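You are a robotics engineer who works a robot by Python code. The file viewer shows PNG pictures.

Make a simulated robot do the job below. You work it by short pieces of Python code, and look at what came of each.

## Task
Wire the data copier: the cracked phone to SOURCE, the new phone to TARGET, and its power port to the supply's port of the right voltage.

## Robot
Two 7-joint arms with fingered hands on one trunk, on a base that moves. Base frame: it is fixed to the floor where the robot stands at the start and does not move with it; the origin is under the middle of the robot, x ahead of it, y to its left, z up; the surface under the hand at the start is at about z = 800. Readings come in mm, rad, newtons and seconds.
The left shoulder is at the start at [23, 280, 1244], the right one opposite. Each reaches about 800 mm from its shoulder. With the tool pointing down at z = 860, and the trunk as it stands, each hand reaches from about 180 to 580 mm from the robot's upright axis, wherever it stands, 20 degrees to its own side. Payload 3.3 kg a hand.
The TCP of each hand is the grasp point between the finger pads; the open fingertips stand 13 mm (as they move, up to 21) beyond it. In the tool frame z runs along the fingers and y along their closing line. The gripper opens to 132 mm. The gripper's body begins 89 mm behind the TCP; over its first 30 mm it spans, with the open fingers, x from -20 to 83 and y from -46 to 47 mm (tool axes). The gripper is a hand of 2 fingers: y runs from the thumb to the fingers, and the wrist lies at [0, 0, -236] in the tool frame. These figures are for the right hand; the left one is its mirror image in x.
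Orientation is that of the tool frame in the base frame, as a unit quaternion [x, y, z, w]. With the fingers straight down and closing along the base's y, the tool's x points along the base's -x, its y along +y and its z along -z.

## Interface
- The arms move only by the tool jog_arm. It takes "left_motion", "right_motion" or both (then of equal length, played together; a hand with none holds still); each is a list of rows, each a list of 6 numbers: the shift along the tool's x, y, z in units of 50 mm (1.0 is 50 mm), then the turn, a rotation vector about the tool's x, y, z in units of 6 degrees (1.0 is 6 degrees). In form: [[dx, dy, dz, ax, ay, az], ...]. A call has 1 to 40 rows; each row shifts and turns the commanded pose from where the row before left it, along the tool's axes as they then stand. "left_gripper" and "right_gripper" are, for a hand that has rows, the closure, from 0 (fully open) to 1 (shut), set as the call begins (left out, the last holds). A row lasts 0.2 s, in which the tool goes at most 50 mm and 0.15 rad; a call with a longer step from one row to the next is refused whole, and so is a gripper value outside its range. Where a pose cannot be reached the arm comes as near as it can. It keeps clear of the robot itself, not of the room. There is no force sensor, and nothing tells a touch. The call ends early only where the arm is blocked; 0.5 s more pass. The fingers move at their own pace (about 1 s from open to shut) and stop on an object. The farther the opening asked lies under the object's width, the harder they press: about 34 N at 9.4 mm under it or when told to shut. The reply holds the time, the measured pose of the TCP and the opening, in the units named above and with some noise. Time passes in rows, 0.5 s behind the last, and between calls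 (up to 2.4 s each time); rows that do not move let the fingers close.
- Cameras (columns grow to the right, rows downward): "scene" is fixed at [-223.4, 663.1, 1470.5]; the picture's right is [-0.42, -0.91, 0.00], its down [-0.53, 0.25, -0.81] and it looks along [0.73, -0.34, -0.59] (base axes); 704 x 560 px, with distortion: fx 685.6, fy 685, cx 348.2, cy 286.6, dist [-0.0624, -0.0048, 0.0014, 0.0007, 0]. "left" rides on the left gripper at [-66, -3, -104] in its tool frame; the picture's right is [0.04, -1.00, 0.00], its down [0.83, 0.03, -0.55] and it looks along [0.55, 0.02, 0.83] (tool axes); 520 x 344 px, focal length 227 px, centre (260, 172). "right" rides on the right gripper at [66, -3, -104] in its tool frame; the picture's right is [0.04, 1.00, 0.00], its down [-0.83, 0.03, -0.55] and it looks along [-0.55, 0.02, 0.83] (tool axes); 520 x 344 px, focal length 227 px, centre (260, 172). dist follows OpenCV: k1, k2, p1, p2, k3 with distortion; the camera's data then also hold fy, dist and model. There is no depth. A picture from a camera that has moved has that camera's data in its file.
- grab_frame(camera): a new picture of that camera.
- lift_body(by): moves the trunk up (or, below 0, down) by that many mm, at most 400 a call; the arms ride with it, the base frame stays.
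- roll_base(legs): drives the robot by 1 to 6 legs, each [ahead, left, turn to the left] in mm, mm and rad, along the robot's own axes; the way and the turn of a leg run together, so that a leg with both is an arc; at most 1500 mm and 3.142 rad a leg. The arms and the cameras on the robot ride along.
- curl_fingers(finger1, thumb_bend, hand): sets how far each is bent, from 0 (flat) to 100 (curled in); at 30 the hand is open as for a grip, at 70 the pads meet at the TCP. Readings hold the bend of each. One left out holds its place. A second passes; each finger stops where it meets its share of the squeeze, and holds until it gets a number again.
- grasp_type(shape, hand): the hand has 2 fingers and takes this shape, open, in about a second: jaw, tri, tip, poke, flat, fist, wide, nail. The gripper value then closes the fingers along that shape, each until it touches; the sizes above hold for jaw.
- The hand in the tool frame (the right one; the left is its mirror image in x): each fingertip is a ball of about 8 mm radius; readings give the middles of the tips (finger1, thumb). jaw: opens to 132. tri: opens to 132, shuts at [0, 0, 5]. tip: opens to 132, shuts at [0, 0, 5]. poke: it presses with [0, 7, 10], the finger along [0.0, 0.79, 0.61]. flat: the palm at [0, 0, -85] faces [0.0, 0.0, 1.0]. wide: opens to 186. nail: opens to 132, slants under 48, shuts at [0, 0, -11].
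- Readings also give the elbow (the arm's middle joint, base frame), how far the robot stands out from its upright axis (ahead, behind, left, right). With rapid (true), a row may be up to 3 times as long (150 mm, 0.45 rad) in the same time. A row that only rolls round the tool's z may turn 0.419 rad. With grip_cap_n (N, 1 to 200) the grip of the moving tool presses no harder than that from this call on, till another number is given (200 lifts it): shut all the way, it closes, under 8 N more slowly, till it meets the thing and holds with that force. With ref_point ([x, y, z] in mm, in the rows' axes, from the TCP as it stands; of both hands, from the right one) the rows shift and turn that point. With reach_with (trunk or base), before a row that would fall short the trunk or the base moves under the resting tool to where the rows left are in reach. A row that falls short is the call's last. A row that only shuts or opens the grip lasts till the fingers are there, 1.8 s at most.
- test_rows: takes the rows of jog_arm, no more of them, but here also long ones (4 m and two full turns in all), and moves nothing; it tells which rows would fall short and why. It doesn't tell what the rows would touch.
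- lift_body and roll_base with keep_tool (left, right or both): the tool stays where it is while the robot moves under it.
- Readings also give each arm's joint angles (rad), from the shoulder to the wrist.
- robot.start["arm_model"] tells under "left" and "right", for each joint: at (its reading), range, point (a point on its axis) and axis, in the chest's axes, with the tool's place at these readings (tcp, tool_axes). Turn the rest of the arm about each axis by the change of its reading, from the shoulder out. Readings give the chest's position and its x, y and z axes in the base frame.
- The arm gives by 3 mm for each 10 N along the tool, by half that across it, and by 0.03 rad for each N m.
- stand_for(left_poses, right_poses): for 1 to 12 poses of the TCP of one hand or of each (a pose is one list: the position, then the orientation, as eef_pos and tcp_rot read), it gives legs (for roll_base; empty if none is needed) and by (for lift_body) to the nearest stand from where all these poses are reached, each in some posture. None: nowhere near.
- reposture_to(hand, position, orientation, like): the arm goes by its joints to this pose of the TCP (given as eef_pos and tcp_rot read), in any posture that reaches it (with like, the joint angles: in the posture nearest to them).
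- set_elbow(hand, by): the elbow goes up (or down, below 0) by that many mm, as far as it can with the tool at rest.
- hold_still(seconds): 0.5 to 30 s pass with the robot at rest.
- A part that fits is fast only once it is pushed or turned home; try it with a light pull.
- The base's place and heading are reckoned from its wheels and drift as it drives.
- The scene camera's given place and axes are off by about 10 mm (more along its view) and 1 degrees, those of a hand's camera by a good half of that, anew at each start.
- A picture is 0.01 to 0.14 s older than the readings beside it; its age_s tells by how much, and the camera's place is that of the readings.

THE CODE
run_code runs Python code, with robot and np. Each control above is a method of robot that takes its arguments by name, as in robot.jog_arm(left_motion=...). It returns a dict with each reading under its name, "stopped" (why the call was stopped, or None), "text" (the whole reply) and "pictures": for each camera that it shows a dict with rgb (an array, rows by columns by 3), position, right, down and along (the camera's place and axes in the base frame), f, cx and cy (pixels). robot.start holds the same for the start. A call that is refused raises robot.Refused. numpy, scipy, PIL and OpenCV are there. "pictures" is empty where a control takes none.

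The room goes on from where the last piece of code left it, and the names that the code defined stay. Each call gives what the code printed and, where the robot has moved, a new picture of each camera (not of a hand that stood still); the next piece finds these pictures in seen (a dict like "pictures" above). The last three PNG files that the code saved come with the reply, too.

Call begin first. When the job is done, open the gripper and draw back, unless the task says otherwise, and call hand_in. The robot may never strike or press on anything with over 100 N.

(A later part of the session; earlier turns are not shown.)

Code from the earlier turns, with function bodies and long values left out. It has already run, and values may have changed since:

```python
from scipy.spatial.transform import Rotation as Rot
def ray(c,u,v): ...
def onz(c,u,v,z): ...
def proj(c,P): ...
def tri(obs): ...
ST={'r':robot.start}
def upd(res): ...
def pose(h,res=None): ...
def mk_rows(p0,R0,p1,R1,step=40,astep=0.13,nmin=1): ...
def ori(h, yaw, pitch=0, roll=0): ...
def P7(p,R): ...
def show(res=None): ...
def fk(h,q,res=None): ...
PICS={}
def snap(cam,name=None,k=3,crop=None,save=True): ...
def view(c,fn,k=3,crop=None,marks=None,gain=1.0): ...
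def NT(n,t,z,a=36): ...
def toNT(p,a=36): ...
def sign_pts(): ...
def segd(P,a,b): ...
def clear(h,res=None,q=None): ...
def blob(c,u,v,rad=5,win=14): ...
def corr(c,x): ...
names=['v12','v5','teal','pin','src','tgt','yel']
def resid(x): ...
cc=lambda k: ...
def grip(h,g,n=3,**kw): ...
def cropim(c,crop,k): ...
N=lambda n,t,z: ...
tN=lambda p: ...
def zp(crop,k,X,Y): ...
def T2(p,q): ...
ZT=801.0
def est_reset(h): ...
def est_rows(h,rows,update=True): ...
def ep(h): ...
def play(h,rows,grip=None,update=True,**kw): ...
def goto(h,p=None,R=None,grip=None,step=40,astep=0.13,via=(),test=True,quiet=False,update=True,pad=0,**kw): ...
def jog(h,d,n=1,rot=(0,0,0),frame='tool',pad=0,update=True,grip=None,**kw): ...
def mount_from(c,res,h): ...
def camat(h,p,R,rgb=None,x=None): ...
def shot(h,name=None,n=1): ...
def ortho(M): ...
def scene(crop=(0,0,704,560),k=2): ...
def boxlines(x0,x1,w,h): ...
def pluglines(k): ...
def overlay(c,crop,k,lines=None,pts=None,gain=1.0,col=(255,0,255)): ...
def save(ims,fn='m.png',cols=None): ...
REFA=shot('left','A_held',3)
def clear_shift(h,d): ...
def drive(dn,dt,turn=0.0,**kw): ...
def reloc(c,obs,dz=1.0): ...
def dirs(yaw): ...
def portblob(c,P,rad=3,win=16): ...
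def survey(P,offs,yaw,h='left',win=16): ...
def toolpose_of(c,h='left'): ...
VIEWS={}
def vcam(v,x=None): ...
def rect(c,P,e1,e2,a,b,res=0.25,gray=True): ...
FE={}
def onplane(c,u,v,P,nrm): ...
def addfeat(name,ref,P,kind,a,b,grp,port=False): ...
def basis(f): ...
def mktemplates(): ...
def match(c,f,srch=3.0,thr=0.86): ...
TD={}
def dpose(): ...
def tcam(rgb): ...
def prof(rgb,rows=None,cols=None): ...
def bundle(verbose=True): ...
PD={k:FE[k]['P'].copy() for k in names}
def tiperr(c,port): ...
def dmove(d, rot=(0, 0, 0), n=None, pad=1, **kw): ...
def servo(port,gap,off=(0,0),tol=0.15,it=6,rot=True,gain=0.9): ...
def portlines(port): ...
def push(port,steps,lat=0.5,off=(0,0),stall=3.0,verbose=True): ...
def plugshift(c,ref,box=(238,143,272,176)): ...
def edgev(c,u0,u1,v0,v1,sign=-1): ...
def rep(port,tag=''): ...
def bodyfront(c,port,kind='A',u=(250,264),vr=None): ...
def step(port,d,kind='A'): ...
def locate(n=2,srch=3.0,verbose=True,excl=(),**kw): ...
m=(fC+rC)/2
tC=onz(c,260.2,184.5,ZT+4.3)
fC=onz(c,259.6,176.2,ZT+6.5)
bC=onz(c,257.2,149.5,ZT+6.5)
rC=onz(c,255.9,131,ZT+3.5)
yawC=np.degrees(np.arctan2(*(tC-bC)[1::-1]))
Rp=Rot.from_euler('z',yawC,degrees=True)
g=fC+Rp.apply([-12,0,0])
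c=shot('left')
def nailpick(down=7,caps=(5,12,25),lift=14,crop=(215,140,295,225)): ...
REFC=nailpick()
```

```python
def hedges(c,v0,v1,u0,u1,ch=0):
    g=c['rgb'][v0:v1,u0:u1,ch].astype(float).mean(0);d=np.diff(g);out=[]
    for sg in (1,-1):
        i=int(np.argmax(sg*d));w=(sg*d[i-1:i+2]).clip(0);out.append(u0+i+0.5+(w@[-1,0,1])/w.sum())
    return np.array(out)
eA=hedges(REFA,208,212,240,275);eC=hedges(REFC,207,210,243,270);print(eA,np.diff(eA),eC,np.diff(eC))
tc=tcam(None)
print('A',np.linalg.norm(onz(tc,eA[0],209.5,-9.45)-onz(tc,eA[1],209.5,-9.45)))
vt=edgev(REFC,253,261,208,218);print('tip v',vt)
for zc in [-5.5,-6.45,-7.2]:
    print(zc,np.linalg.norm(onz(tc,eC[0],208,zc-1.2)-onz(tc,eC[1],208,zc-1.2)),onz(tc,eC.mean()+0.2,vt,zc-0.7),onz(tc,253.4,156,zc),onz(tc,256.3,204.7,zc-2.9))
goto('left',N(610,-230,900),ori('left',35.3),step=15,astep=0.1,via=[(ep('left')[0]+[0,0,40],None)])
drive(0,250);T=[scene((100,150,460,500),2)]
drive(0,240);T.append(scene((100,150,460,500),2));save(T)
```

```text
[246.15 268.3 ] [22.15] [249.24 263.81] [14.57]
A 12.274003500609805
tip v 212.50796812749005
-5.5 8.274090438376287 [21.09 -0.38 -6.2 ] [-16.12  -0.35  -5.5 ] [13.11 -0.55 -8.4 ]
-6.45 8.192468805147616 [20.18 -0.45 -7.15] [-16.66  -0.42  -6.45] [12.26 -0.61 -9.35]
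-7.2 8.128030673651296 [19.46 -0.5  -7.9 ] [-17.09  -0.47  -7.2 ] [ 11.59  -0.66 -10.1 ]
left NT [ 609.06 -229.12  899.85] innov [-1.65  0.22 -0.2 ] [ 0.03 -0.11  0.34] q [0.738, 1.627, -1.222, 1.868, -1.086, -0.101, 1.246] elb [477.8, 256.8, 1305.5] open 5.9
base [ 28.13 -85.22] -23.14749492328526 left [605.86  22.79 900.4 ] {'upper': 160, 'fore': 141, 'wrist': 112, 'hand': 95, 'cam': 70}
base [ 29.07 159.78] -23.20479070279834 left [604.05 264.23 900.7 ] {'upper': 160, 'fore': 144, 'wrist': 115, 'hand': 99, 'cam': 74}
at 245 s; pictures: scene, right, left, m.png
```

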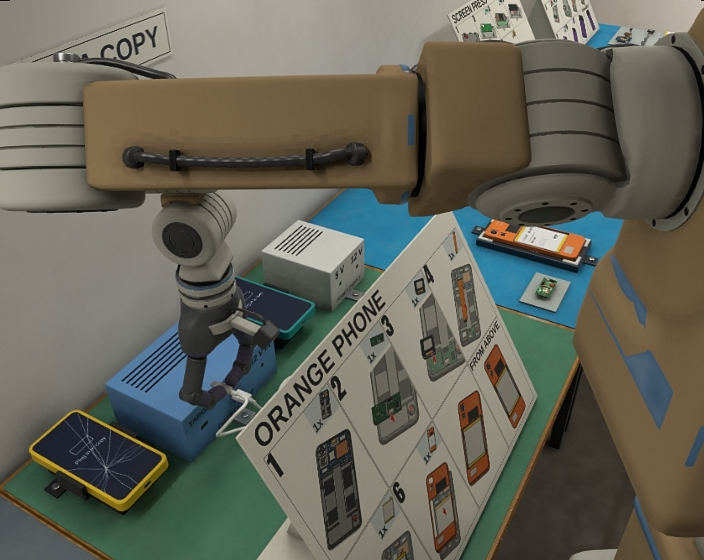

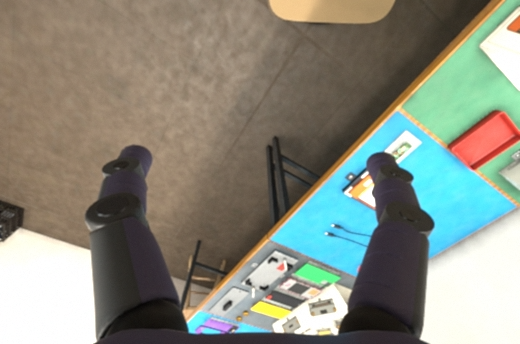

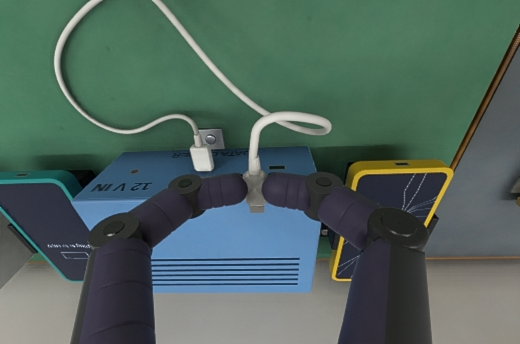

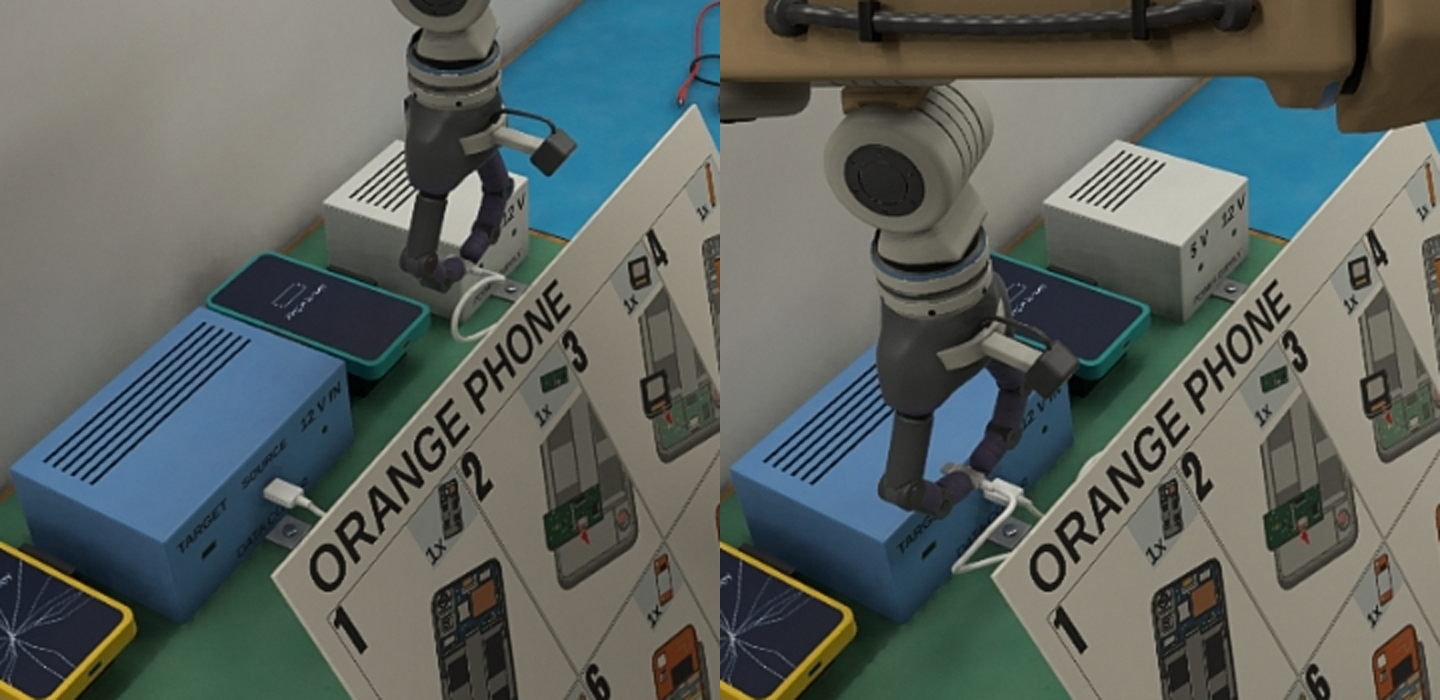

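```python
c=locate(srch=6.5);print(c['feats'],c['tp']-PD['yel']);print(plugshift(c,REFC,(244,160,268,206)))
HELD=dict(q=np.array([20.2,-0.45,-6.45]),Rg=ori('left',0),kind='C')
def dgoto(tip,R=None,**kw):
    R=R or HELD['Rg'];p=np.array(tip)-R.apply(HELD['q'])
    return goto('left',TD['R'].inv().apply(p-TD['t']),TD['R'].inv()*R,**kw)
def keepview(name,c,ses):
    pe,Re=ep('left');VIEWS[name]=dict(rgb=c['rgb'],p=c['tp'].copy(),R=c['tR'],ses=ses,p0=SES['R'].apply(pe)+SES['t'],R0=SES['R']*Re)
SES=dict(TD);T=[]
for i,d in enumerate([(-35,-60,40),(-30,-30,15),(-30,0,0),(-20,20,10),(-15,0,0)]):
    dgoto(PD['yel']+d,step=15,quiet=True,pad=1);c=locate(3);keepview('y%d'%i,c,2);print(c.get('feats'),clear('left'))
save([overlay(c,(130,130,390,344),5,lines=portlines('yel'))])
save([overlay(x,(230,145,280,220),10,gain=1.3) for x in (REFC,c)],'m2.png')
```

```text
loc 11 rms 0.1 corr [ 4.52  1.54 -1.64 -0.12 -0.34  0.15] sd [0.12 0.1  0.1 ]
['12', 'V', 'IN', 'tgt', 'pin', 'yel', 'teal', 'yelcl', 'yelcr', 'tealcl', 'tealplug'] [ -33.18 -117.05   59.87]
(array([-0.17,  0.17]), 0.68)
loc 10 rms 0.05 corr [-0.99 -1.72  0.85 -0.03 -0.12 -0.11] sd [0.11 0.08 0.18]
['TA', 'RG', '12', 'V', 'IN', 'pin', 'yelcr', 'yelplug', 'yelcopy', 'crack'] {'upper': 175, 'fore': 112, 'wrist': 86, 'hand': 78, 'cam': 68}
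loc 10 rms 0.07 corr [ 0.06  0.24  0.63  0.19  0.2  -0.05] sd [0.12 0.08 0.14]
['TA', 'SO', 'UR', 'CE', 'TA2', 'CO', 'yel', 'yelcr', 'yelcopy', 'crack'] {'upper': 171, 'fore': 101, 'wrist': 89, 'hand': 85, 'cam': 86}
loc 9 rms 0.08 corr [-0.11  0.36  0.32 -0.15  0.16 -0.04] sd [0.14 0.07 0.15]
['ET', 'DA', 'TA2', 'CO', 'yel', 'yelcl', 'yelcr', 'yelcopy', 'crack'] {'upper': 170, 'fore': 91, 'wrist': 88, 'hand': 85, 'cam': 94}
loc 12 rms 0.11 corr [-0.32 -1.07 -1.08  0.02 -0.18  0.29] sd [0.11 0.06 0.13]
['TA', 'RG', 'ET', 'TA2', 'CO', 'tgt', 'yel', 'yelcl', 'yelcr', 'yelplug', 'yelcopy', 'crack'] {'upper': 177, 'fore': 100, 'wrist': 96, 'hand': 93, 'cam': 97}
loc 10 rms 0.08 corr [-0.47  0.89  0.87  0.06 -0.01 -0.16] sd [0.1  0.05 0.11]
['RG', 'ET', 'TA2', 'CO', 'yel', 'yelcl', 'yelcr', 'yelplug', 'yelcopy', 'crack'] {'upper': 168, 'fore': 101, 'wrist': 102, 'hand': 99, 'cam': 106}
at 250 s; pictures: scene, left, m.png, m2.png
```

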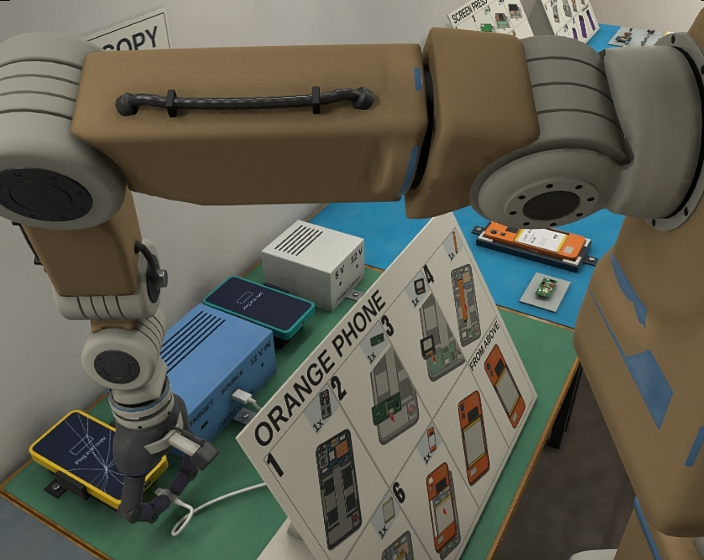

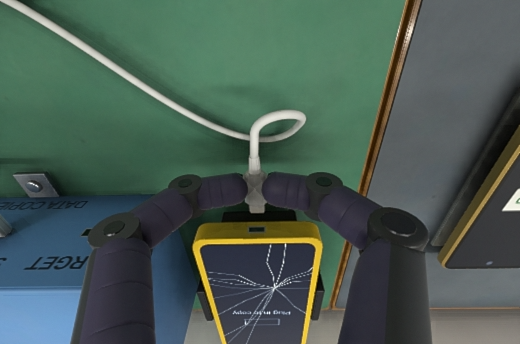

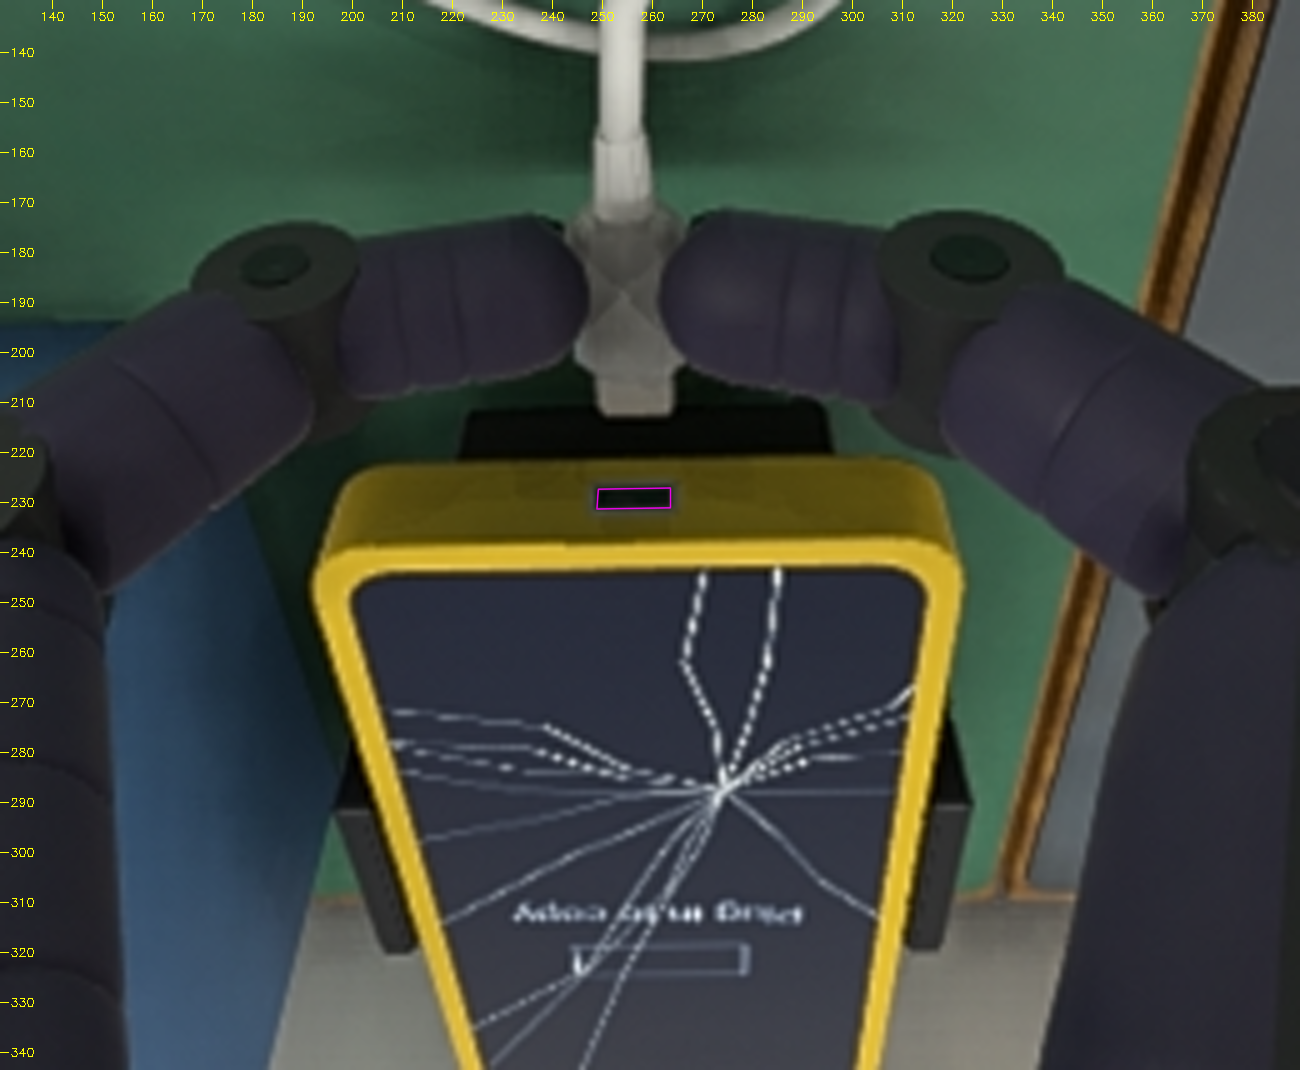

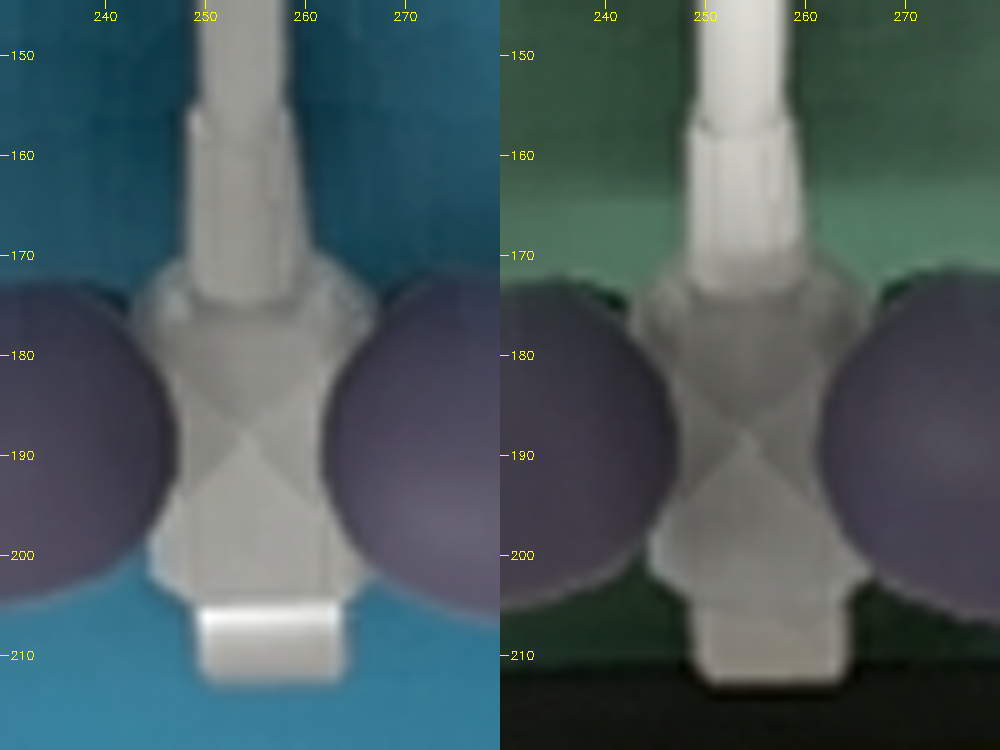

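```python
bundle();PD={k:FE[k]['P'].copy() for k in names}
c=servo('yel',3,off=(15,0),tol=0.4,it=3)
def touch(port,stepmm=0.7,maxlag=2.2,n=10):
    c=locate(verbose=False,excl=(port,));e0=tiperr(c,port);cmd=0
    for i in range(n):
        dmove([stepmm,0,0]);cmd+=stepmm;c=locate(verbose=False,excl=(port,));e=tiperr(c,port);lag=cmd-(e[0]-e0[0])
        print('cmd %.1f'%cmd,e,'lag %.2f'%lag,'body v',plugshift(c,HELD['ref'],HELD['box']),len(c['feats']))
        if lag>maxlag:break
    return c
HELD['ref']=c;HELD['box']=(246,152,262,178)
c=touch('yel');save([overlay(c,(200,170,300,255),10,gain=1.3)])
```

```text
obs 370 rms px 0.05449633755453938 xc [ 3.68 -5.36 -2.29 -0.09 -0.62 -0.67  0.39] sd [0.28 0.31 0.52 0.12 0.1  0.09 0.13]
ses [[ 1.03  0.77  1.9  -0.12 -0.15  0.15]
 [ 0.66  1.66  1.66 -0.18 -0.22  0.01]
 [-1.24 -1.65  1.07  0.06  0.11 -0.08]] dv sd [0.47 0.51 0.48 0.06 0.08 0.08] tipres [-0.02 -0.07  0.07 -0.18  2.08  0.68 -0.99  0.09 -0.73  0.6  -1.81  0.3  -0.62 -1.44  0.77 -0.99]
v12 [  -0.25 -327.03    0.33]
v5 [  -0.28 -272.76    0.26]
teal [  -0.09 -164.94    0.14]
pin [ -0.04 -61.98   0.06]
src [-0.  0. -0.]
tgt [-0.06 61.72  0.06]
yel [ -0.13 164.61  -0.02]
  tip [-3.17 14.52 -0.8 ] rot [-0.08  0.01  0.12] n 10
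  tip [-2.09 14.91 -0.62] rot [0.03 0.06 0.14] n 9
  tip [-2.4  14.97  0.31] rot [0.06 0.14 0.18] n 9
cmd 0.7 [-2.4  14.95  0.42] lag 0.67 body v (array([0., 0.]), 1.0) 7
cmd 1.4 [-1.38 14.45  0.91] lag 0.34 body v (array([0., 0.]), 1.0) 8
cmd 2.1 [-0.74 14.7   0.52] lag 0.40 body v (array([0.17, 0.17]), 0.99) 8
cmd 2.8 [-0.19 15.19  0.2 ] lag 0.56 body v (array([0.17, 0.17]), 1.0) 8
cmd 3.5 [-0.08 15.46  0.35] lag 1.15 body v (array([0., 0.]), 1.0) 8
cmd 4.2 [-0.08 15.37  0.49] lag 1.85 body v (array([0.  , 0.17]), 1.0) 8
cmd 4.9 [-0.01 15.47  0.38] lag 2.48 body v (array([-0.17,  0.  ]), 1.0) 8
at 256 s; pictures: scene, left, m.png
```

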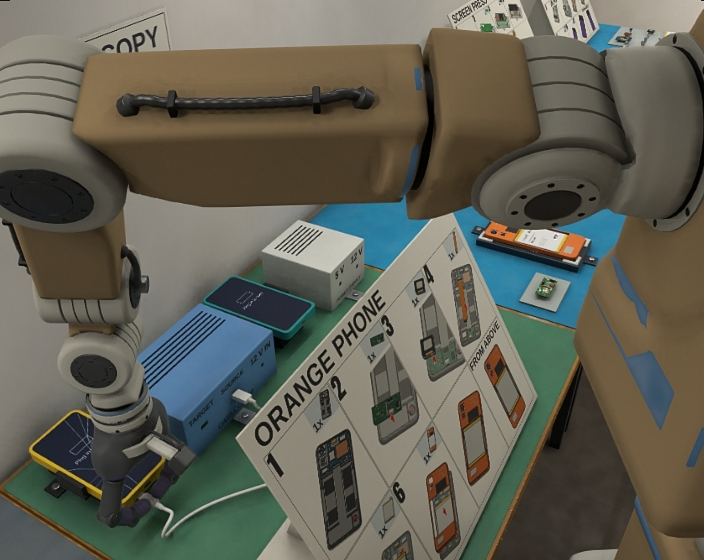

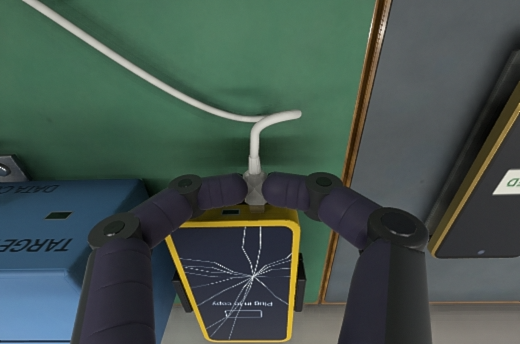

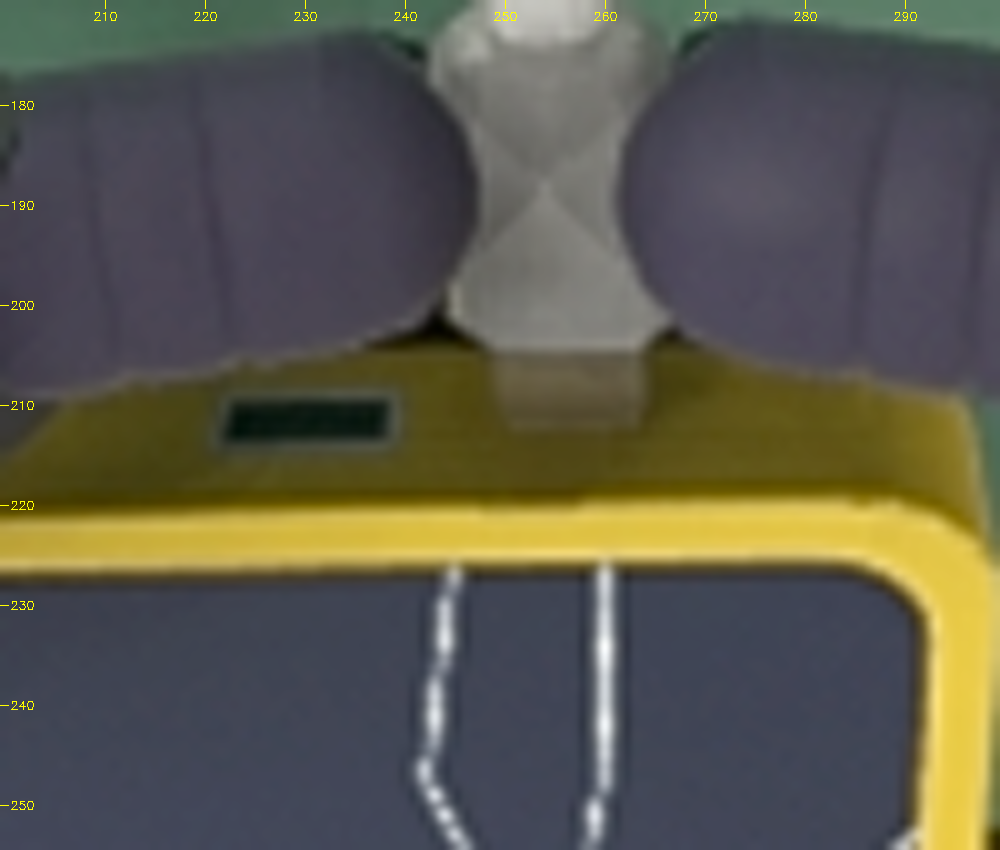

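```python
dmove([-5,0,0]);c=servo('yel',2.5,off=(0,-0.1),tol=0.2,it=6,gain=0.7)
cs=push('yel',[1.2,1.0,1.0,1.0,1.0,1.0],stall=2.3,off=(0,-0.1))
save([overlay(c,(225,180,290,235),7.5,gain=1.4) for c in cs],cols=3)
```

```text
tip [-3.21 -0.18 -0.15] rot [-0.12  0.12  0.07] n 11
  tip [-2.89 -0.23 -0.3 ] rot [-0.02  0.1   0.11] n 11
  tip [-2.9  -0.19 -0.34] rot [-0.01  0.11  0.14] n 11
  tip [-2.13  0.39  0.02] rot [0.01 0.12 0.15] n 11
  tip [-2.15  0.38  0.05] rot [-0.01  0.12  0.15] n 11
  tip [-3.15 -0.15 -0.56] rot [-0.02  0.12  0.14] n 11
cmd 1.2 tip [-1.7  -0.23 -0.25] lag -0.2 rot [ 0.02 -0.09 -0.17] n 9 open 6.0
cmd 2.2 tip [-0.96 -0.2   0.01] lag 0.0 rot [ 0.01 -0.1  -0.15] n 9 open 6.0
cmd 3.2 tip [-0.32 -0.01 -0.12] lag 0.4 rot [ 0.02 -0.12 -0.2 ] n 8 open 6.0
cmd 4.2 tip [ 0.16 -0.23 -0.14] lag 0.9 rot [ 0.07 -0.1  -0.11] n 8 open 6.0
cmd 5.2 tip [ 0.79 -0.16 -0.29] lag 1.3 rot [-0.04 -0.13 -0.22] n 8 open 6.0
cmd 6.2 tip [ 0.92 -0.14 -0.37] lag 2.1 rot [-0.04 -0.14 -0.24] n 8 open 6.0
at 263 s; pictures: scene, left, m.png
```

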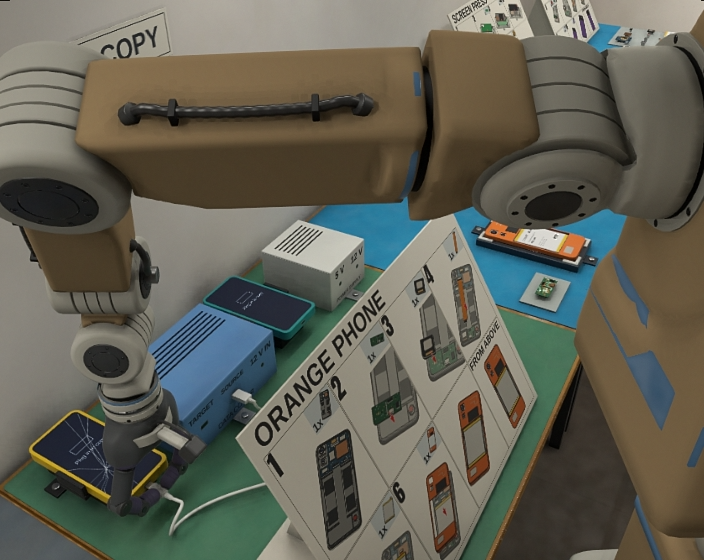

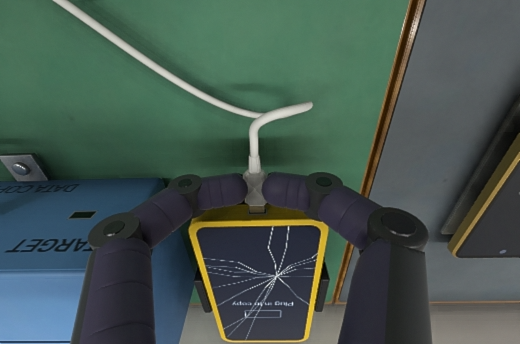

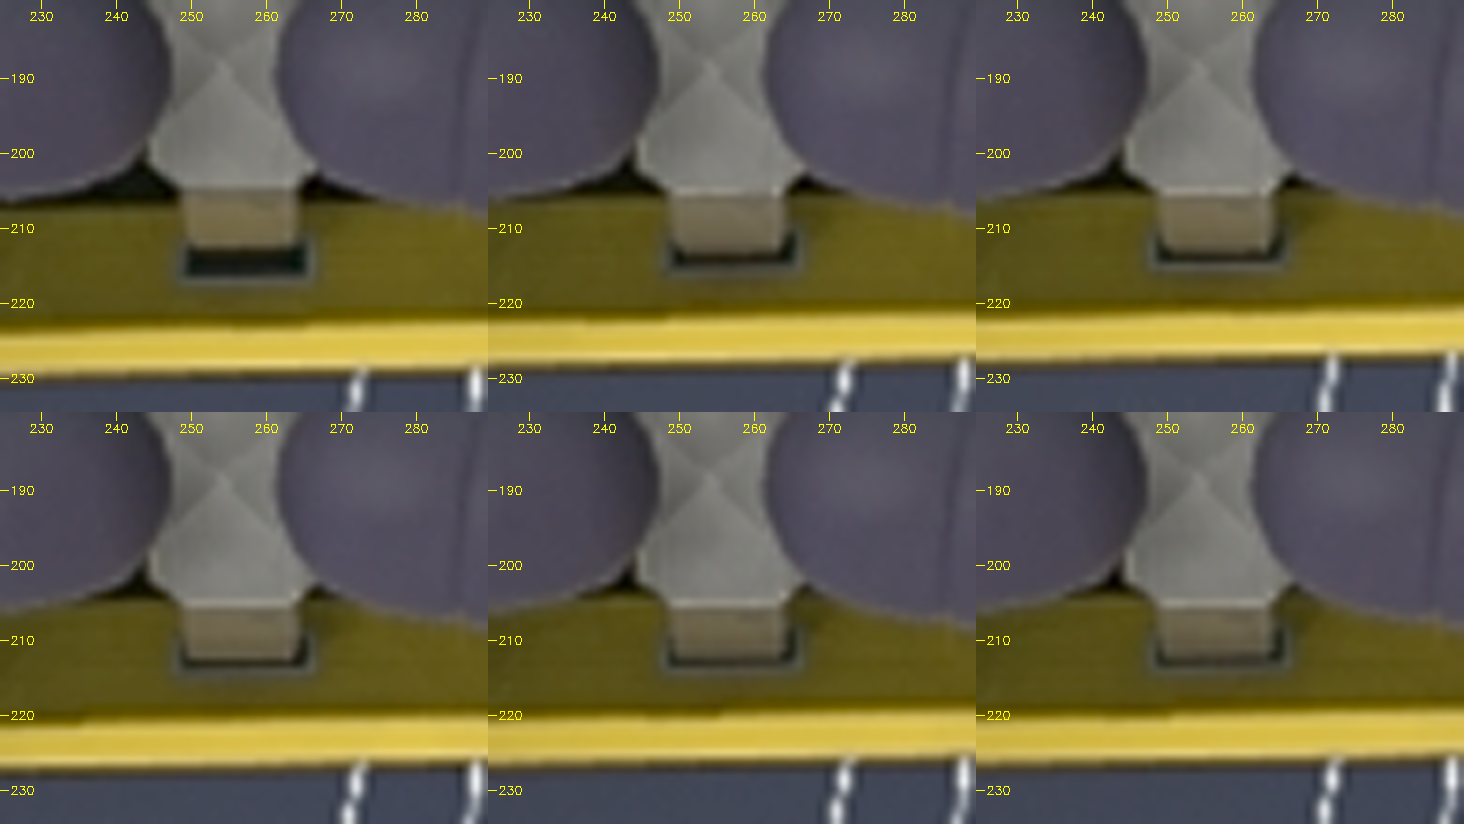

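```python
def wstep(port,d,verbose=True):
    dmove(d);c=locate(verbose=False,excl=(port,));e=tiperr(c,port);sh,sc=plugshift(c,HELD['ref'],HELD['box'])
    HELD['cmd']=HELD.get('cmd',0)+d[0];c['depth']=e[0]+sh[1]/1.6;c['lag']=HELD['cmd']-e[0]
    print(d,'tip',e,'slip px',sh,sc,'depth %.2f lag %.1f'%(c['depth'],c['lag']),'open',ST['r']['left_opening'],len(c.get('feats',[])));cs.append(c);return c
HELD['cmd']=0.92+2.1;cs=[]
for d in [(0.5,0.4,0.4),(1,0,0),(1,0,-0.5),(1,0,0.5)]:
    c=wstep('yel',d)
    if c['lag']>5:break
save([overlay(c,(225,180,290,235),6,gain=1.4) for c in cs],cols=4)
```

```text
(0.5, 0.4, 0.4) tip [ 1.27 -0.22 -0.08] slip px [ 0.   -0.33] 0.99 depth 1.07 lag 2.2 open 6.0 8
(1, 0, 0) tip [ 1.34 -0.16 -0.28] slip px [ 0.   -0.33] 0.99 depth 1.14 lag 3.2 open 6.0 7
(1, 0, -0.5) tip [ 2.26 -0.24 -0.85] slip px [ 0. -1.] 0.99 depth 1.64 lag 3.3 open 6.0 8
(1, 0, 0.5) tip [ 2.59 -0.23 -0.75] slip px [ 0. -1.] 0.99 depth 1.97 lag 3.9 open 6.0 8
at 265 s; pictures: scene, m.png
```

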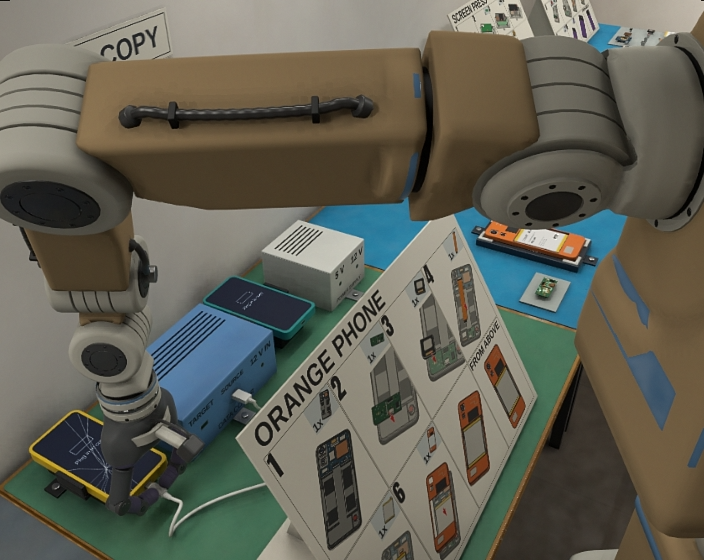

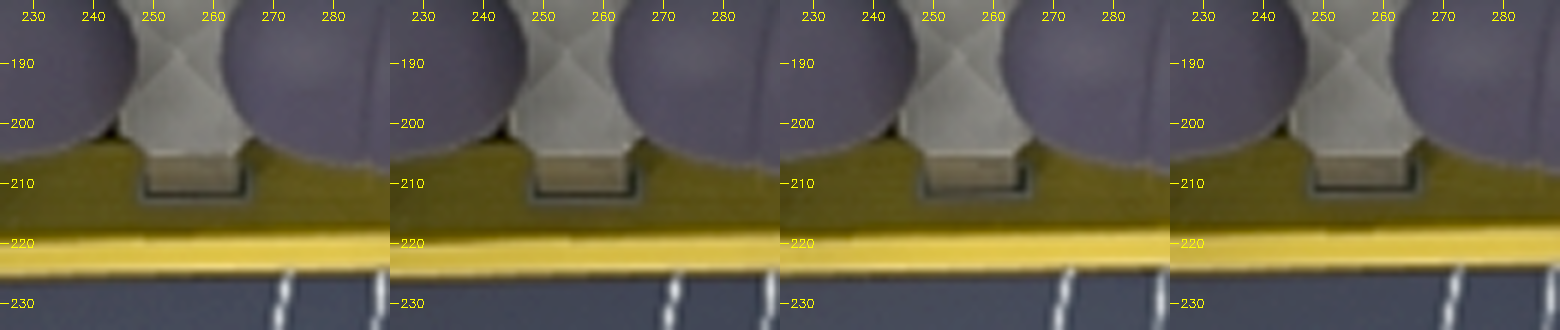

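```python
cs=[]
for d in [(0,0.5,0.9),(1,0,0.3),(1,0,-0.5),(1,0,0.7),(0.7,0.4,-0.5),(0.7,-0.5,0.5)]:
    c=wstep('yel',d)
    if c['lag']>6.5:break
save([overlay(c,(225,170,290,235),7.5,gain=1.4) for c in cs],cols=3)
```

```text
(0, 0.5, 0.9) tip [ 2.53 -0.28 -0.18] slip px [ 0.   -0.83] 0.99 depth 2.01 lag 4.0 open 5.9 8
(1, 0, 0.3) tip [ 3.21 -0.25  0.5 ] slip px [ 0.   -1.33] 0.99 depth 2.38 lag 4.3 open 5.8 6
(1, 0, -0.5) tip [ 3.49 -0.13  0.66] slip px [ 0.  -1.5] 0.99 depth 2.56 lag 5.0 open 6.0 6
(1, 0, 0.7) tip [ 3.89 -0.09  0.68] slip px [ 0.   -1.33] 0.98 depth 3.06 lag 5.6 open 6.0 7
(0.7, 0.4, -0.5) tip [ 3.98 -0.05  0.73] slip px [ 0.  -1.5] 0.98 depth 3.04 lag 6.2 open 6.0 6
(0.7, -0.5, 0.5) tip [6.94 0.03 0.84] slip px [ 0.   -1.33] 0.98 depth 6.11 lag 4.0 open 6.0 4
at 269 s; pictures: scene, left, m.png
```

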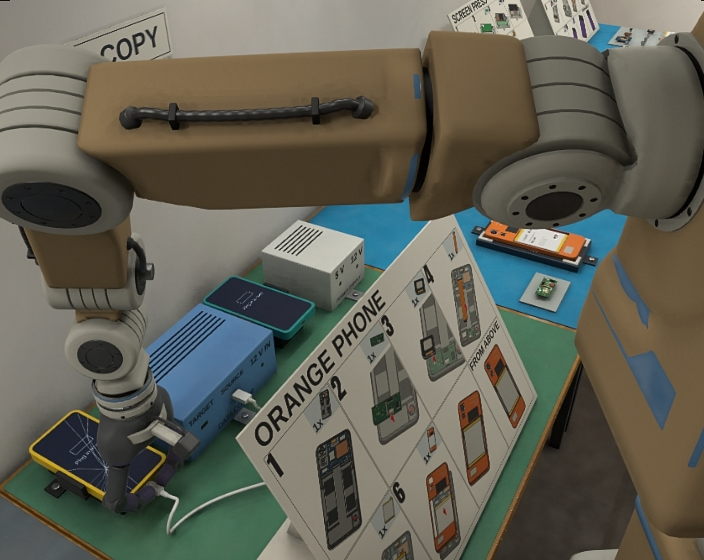

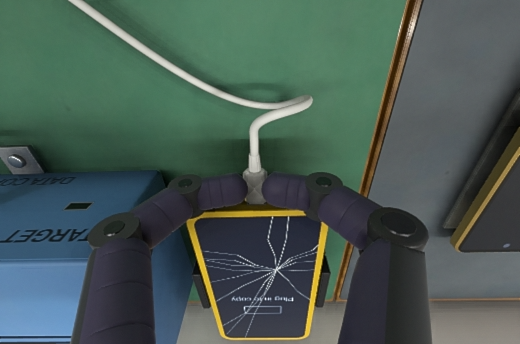

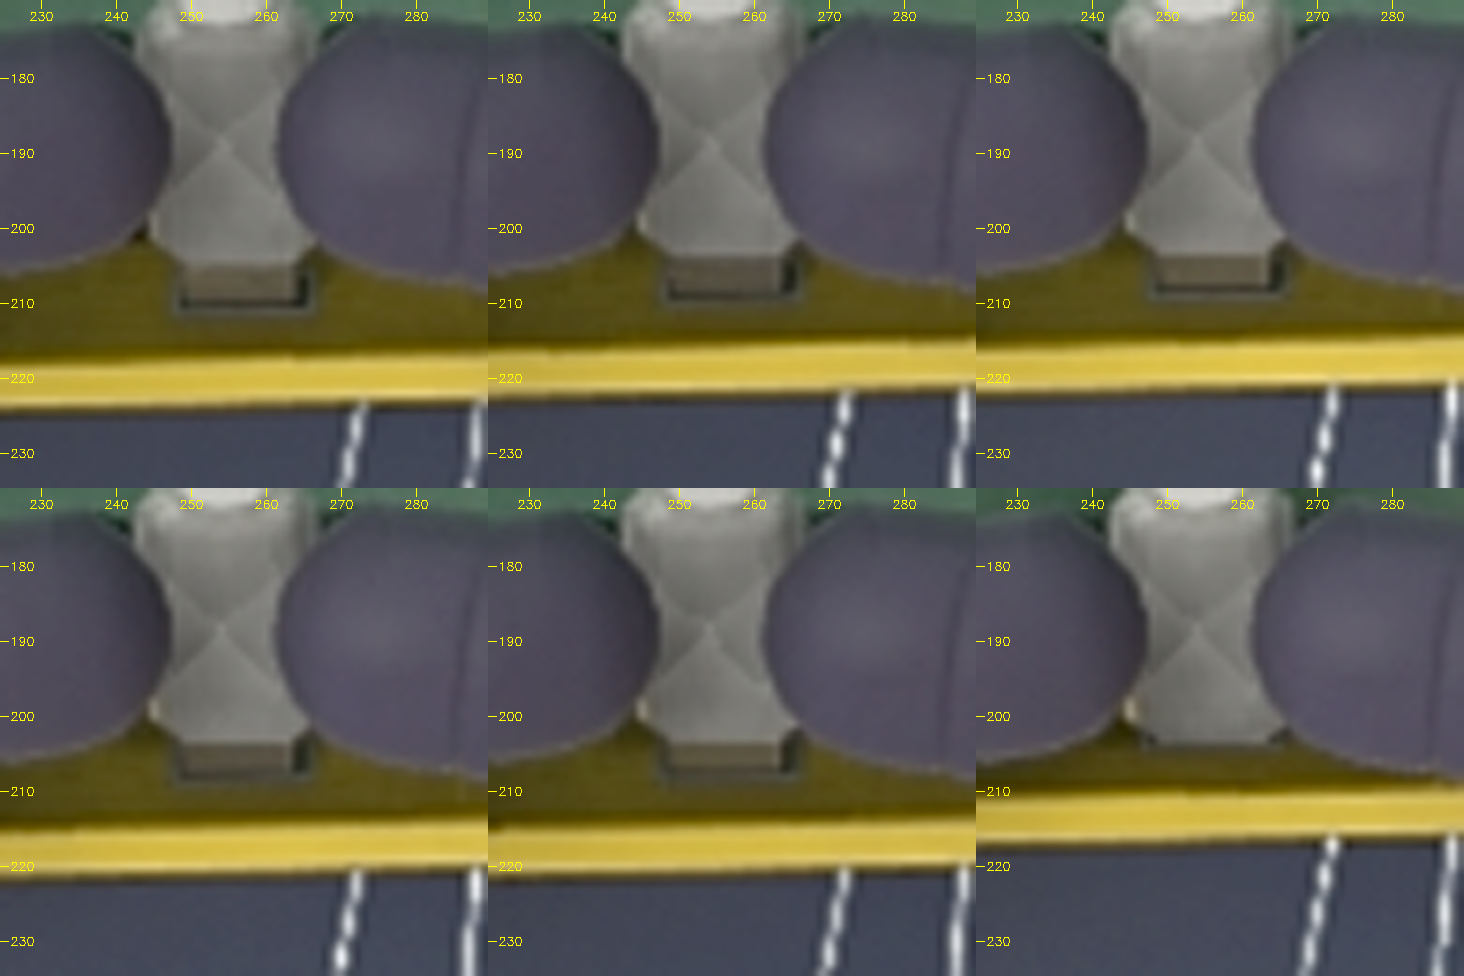

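```python
cs=[]
for d in [(1,0.3,-0.6),(1,0,0.4),(1,0.3,-0.5),(0.8,-0.4,0.4),(0.5,0,-0.3)]:
    c=wstep('yel',d)
    if c['lag']>7.5:break
save([overlay(c,(225,170,290,235),7.5,gain=1.4) for c in cs],cols=3)
```

```text
(1, 0.3, -0.6) tip [7.09 0.03 0.79] slip px [ 0.   -1.33] 0.98 depth 6.26 lag 4.8 open 6.0 6
(1, 0, 0.4) tip [7.19 0.02 0.73] slip px [ 0.   -1.33] 0.98 depth 6.36 lag 5.7 open 6.0 6
(1, 0.3, -0.5) tip [7.61 0.08 0.75] slip px [-0.17 -1.83] 0.97 depth 6.47 lag 6.3 open 5.9 6
(0.8, -0.4, 0.4) tip [7.68 0.19 0.87] slip px [-0.33 -2.  ] 0.97 depth 6.43 lag 7.0 open 5.3 6
(0.5, 0, -0.3) tip [7.69 0.2  0.87] slip px [-0.33 -2.  ] 0.97 depth 6.44 lag 7.5 open 5.3 6
at 271 s; pictures: scene, m.png
```

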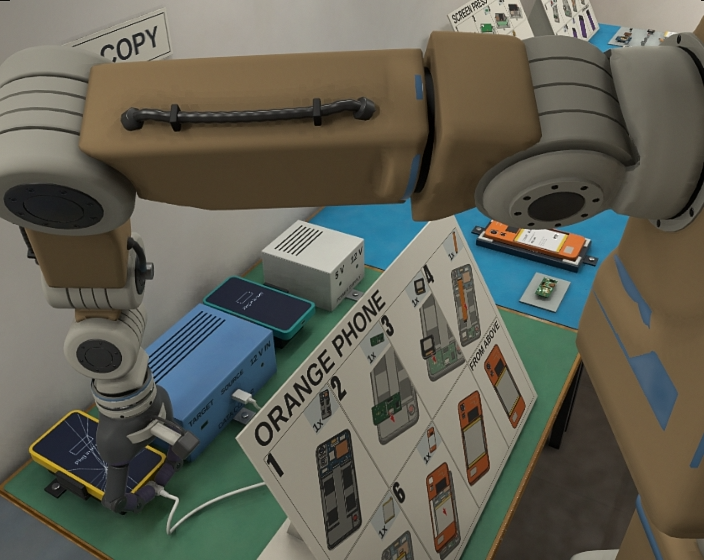

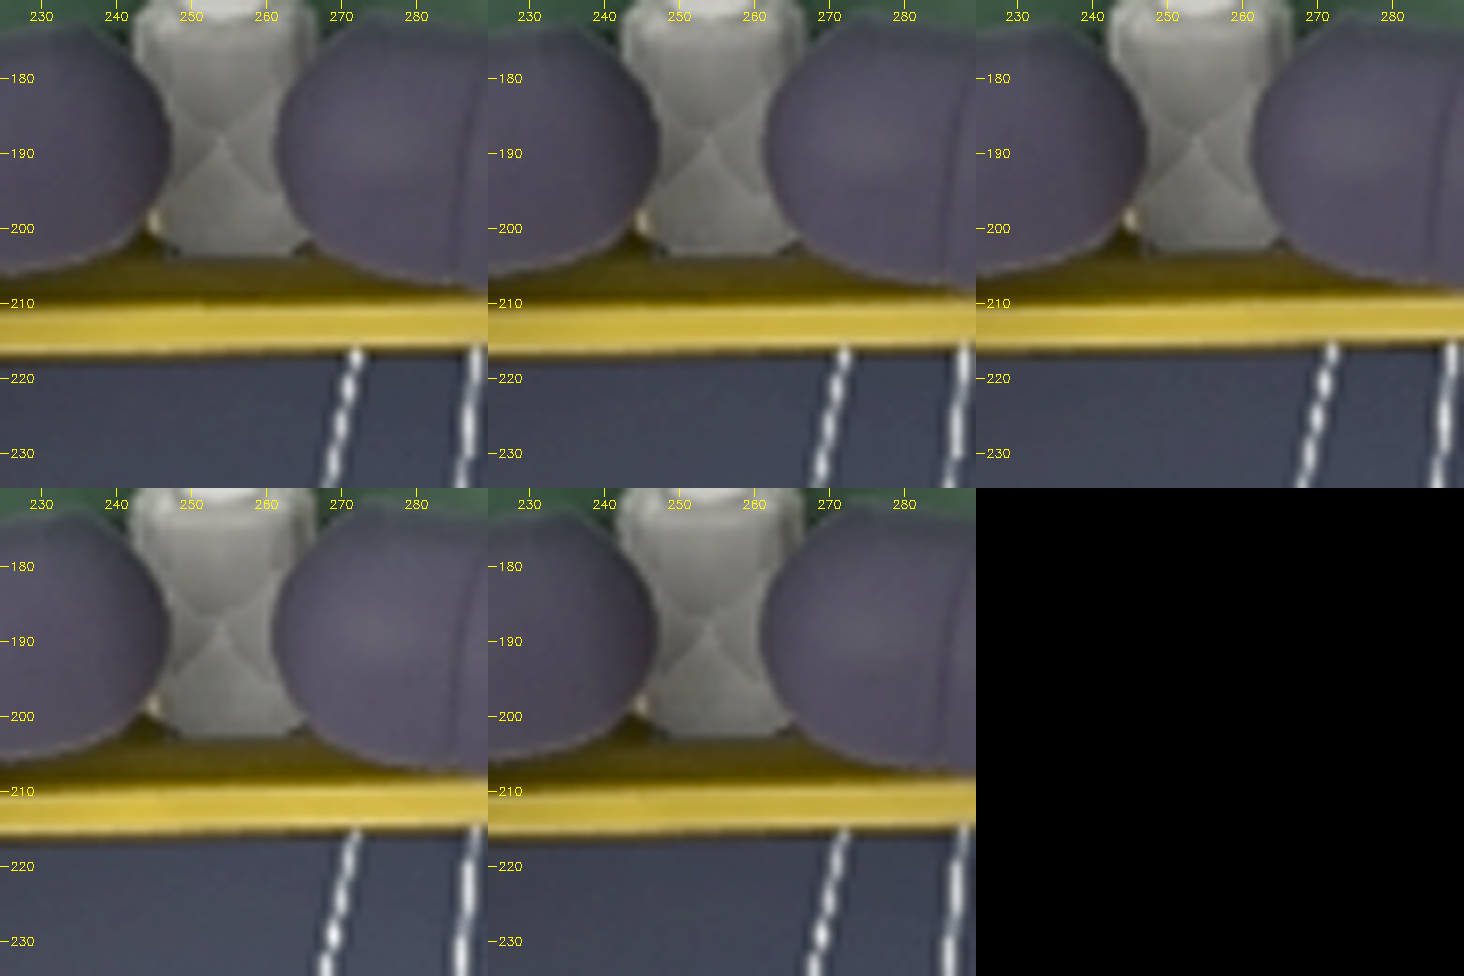

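```python
cs=[]
for d in [(-2.5,0,0),(-2.5,0,0),(-2.5,0,0),(-1.5,0,0),(2,0,0)]: c=wstep('yel',d)
grip('left',0.8,4);jog('left',[-6,0,-25],4);est_reset('left')
c=locate();print('gap',bodyfront(c,'yel','C'))
save([overlay(c,(150,100,370,300),6,gain=1.3)],'m2.png')
goto('left',N(612,300,925),ori('left',35.3),via=[(ep('left')[0]+[0,0,50],None)]);print(clear('left'))
```

```text
(-2.5, 0, 0) tip [7.62 0.11 0.9 ] slip px [-0.33 -2.17] 0.97 depth 6.27 lag 5.1 open 5.4 5
(-2.5, 0, 0) tip [7.45 0.12 1.17] slip px [-0.33 -2.  ] 0.98 depth 6.20 lag 2.8 open 5.3 4
(-2.5, 0, 0) tip [7.55 0.21 1.04] slip px [-0.33 -1.83] 0.98 depth 6.41 lag 0.2 open 5.3 6
(-1.5, 0, 0) tip [7.53 0.32 0.9 ] slip px [-0.5 -2. ] 0.98 depth 6.28 lag -1.3 open 5.1 6
(2, 0, 0) tip [7.49 0.29 0.86] slip px [-0.67 -2.  ] 0.98 depth 6.24 lag 0.7 open 5.1 5
grip 0.8 open 27.2 [[-0.7, 22.8, -11.4], [0.1, -21.8, -11.2]] [67.0, 52.0]
loc 8 rms 0.07 corr [ 1.09  1.03 -0.45  0.16 -0.   -0.11] sd [0.13 0.11 0.15]
gap -0.8621499835151099
left NT [611.64 300.8  925.12] innov [-1.22  0.71  0.2 ] [ 0.03 -0.11 -0.02] q [0.616, 1.778, -1.145, 1.906, -1.019, -0.005, 1.19] elb [164.2, 666.0, 1336.1] open 27.2
{'upper': 180, 'fore': 162, 'wrist': 133, 'hand': 106, 'cam': 68}
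at 278 s; pictures: scene, left, m2.png
```

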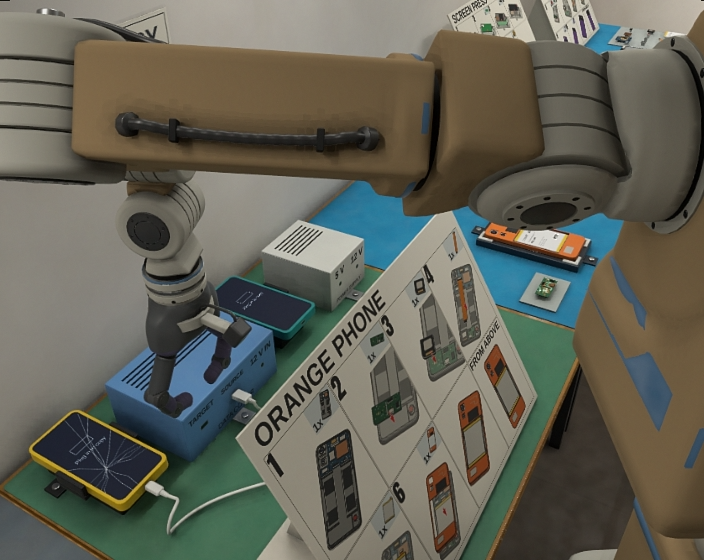

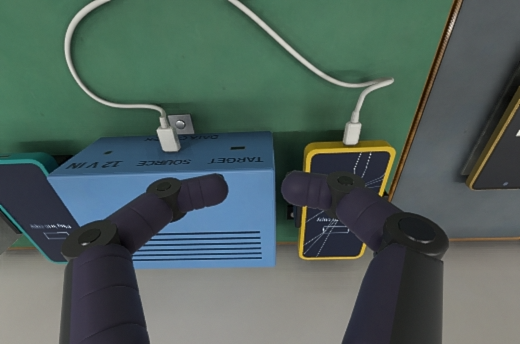

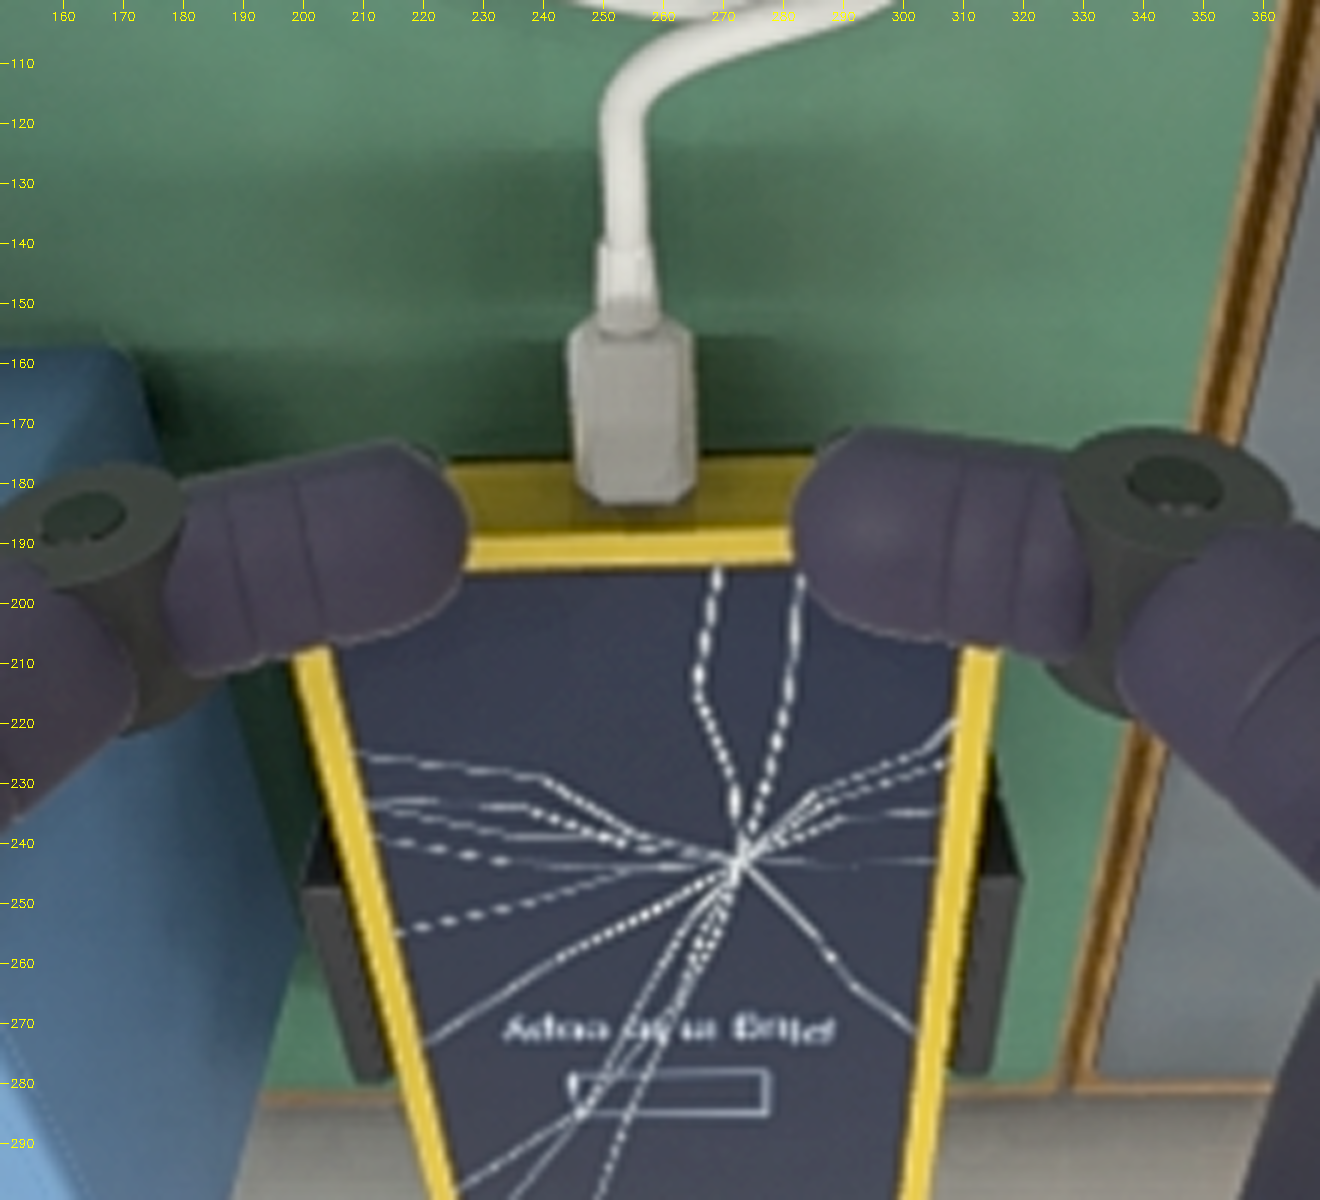

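```python
drive(0,-560)
drive(-105,-110)
view(shot('left','Y1'),'z1.png',3)
```

```text
base [  26.93 -410.18] -23.433973820850667 left [ 611.45 -273.03  924.6 ] {'upper': 224, 'fore': 233, 'wrist': 268, 'hand': 253, 'cam': 251}
base [ -83.02 -526.17] -23.319382261824504 left [ 502.31 -387.02  925.6 ] {'upper': 281, 'fore': 291, 'wrist': 343, 'hand': 329, 'cam': 350}
at 284 s; pictures: scene, right, left, z1.png
```

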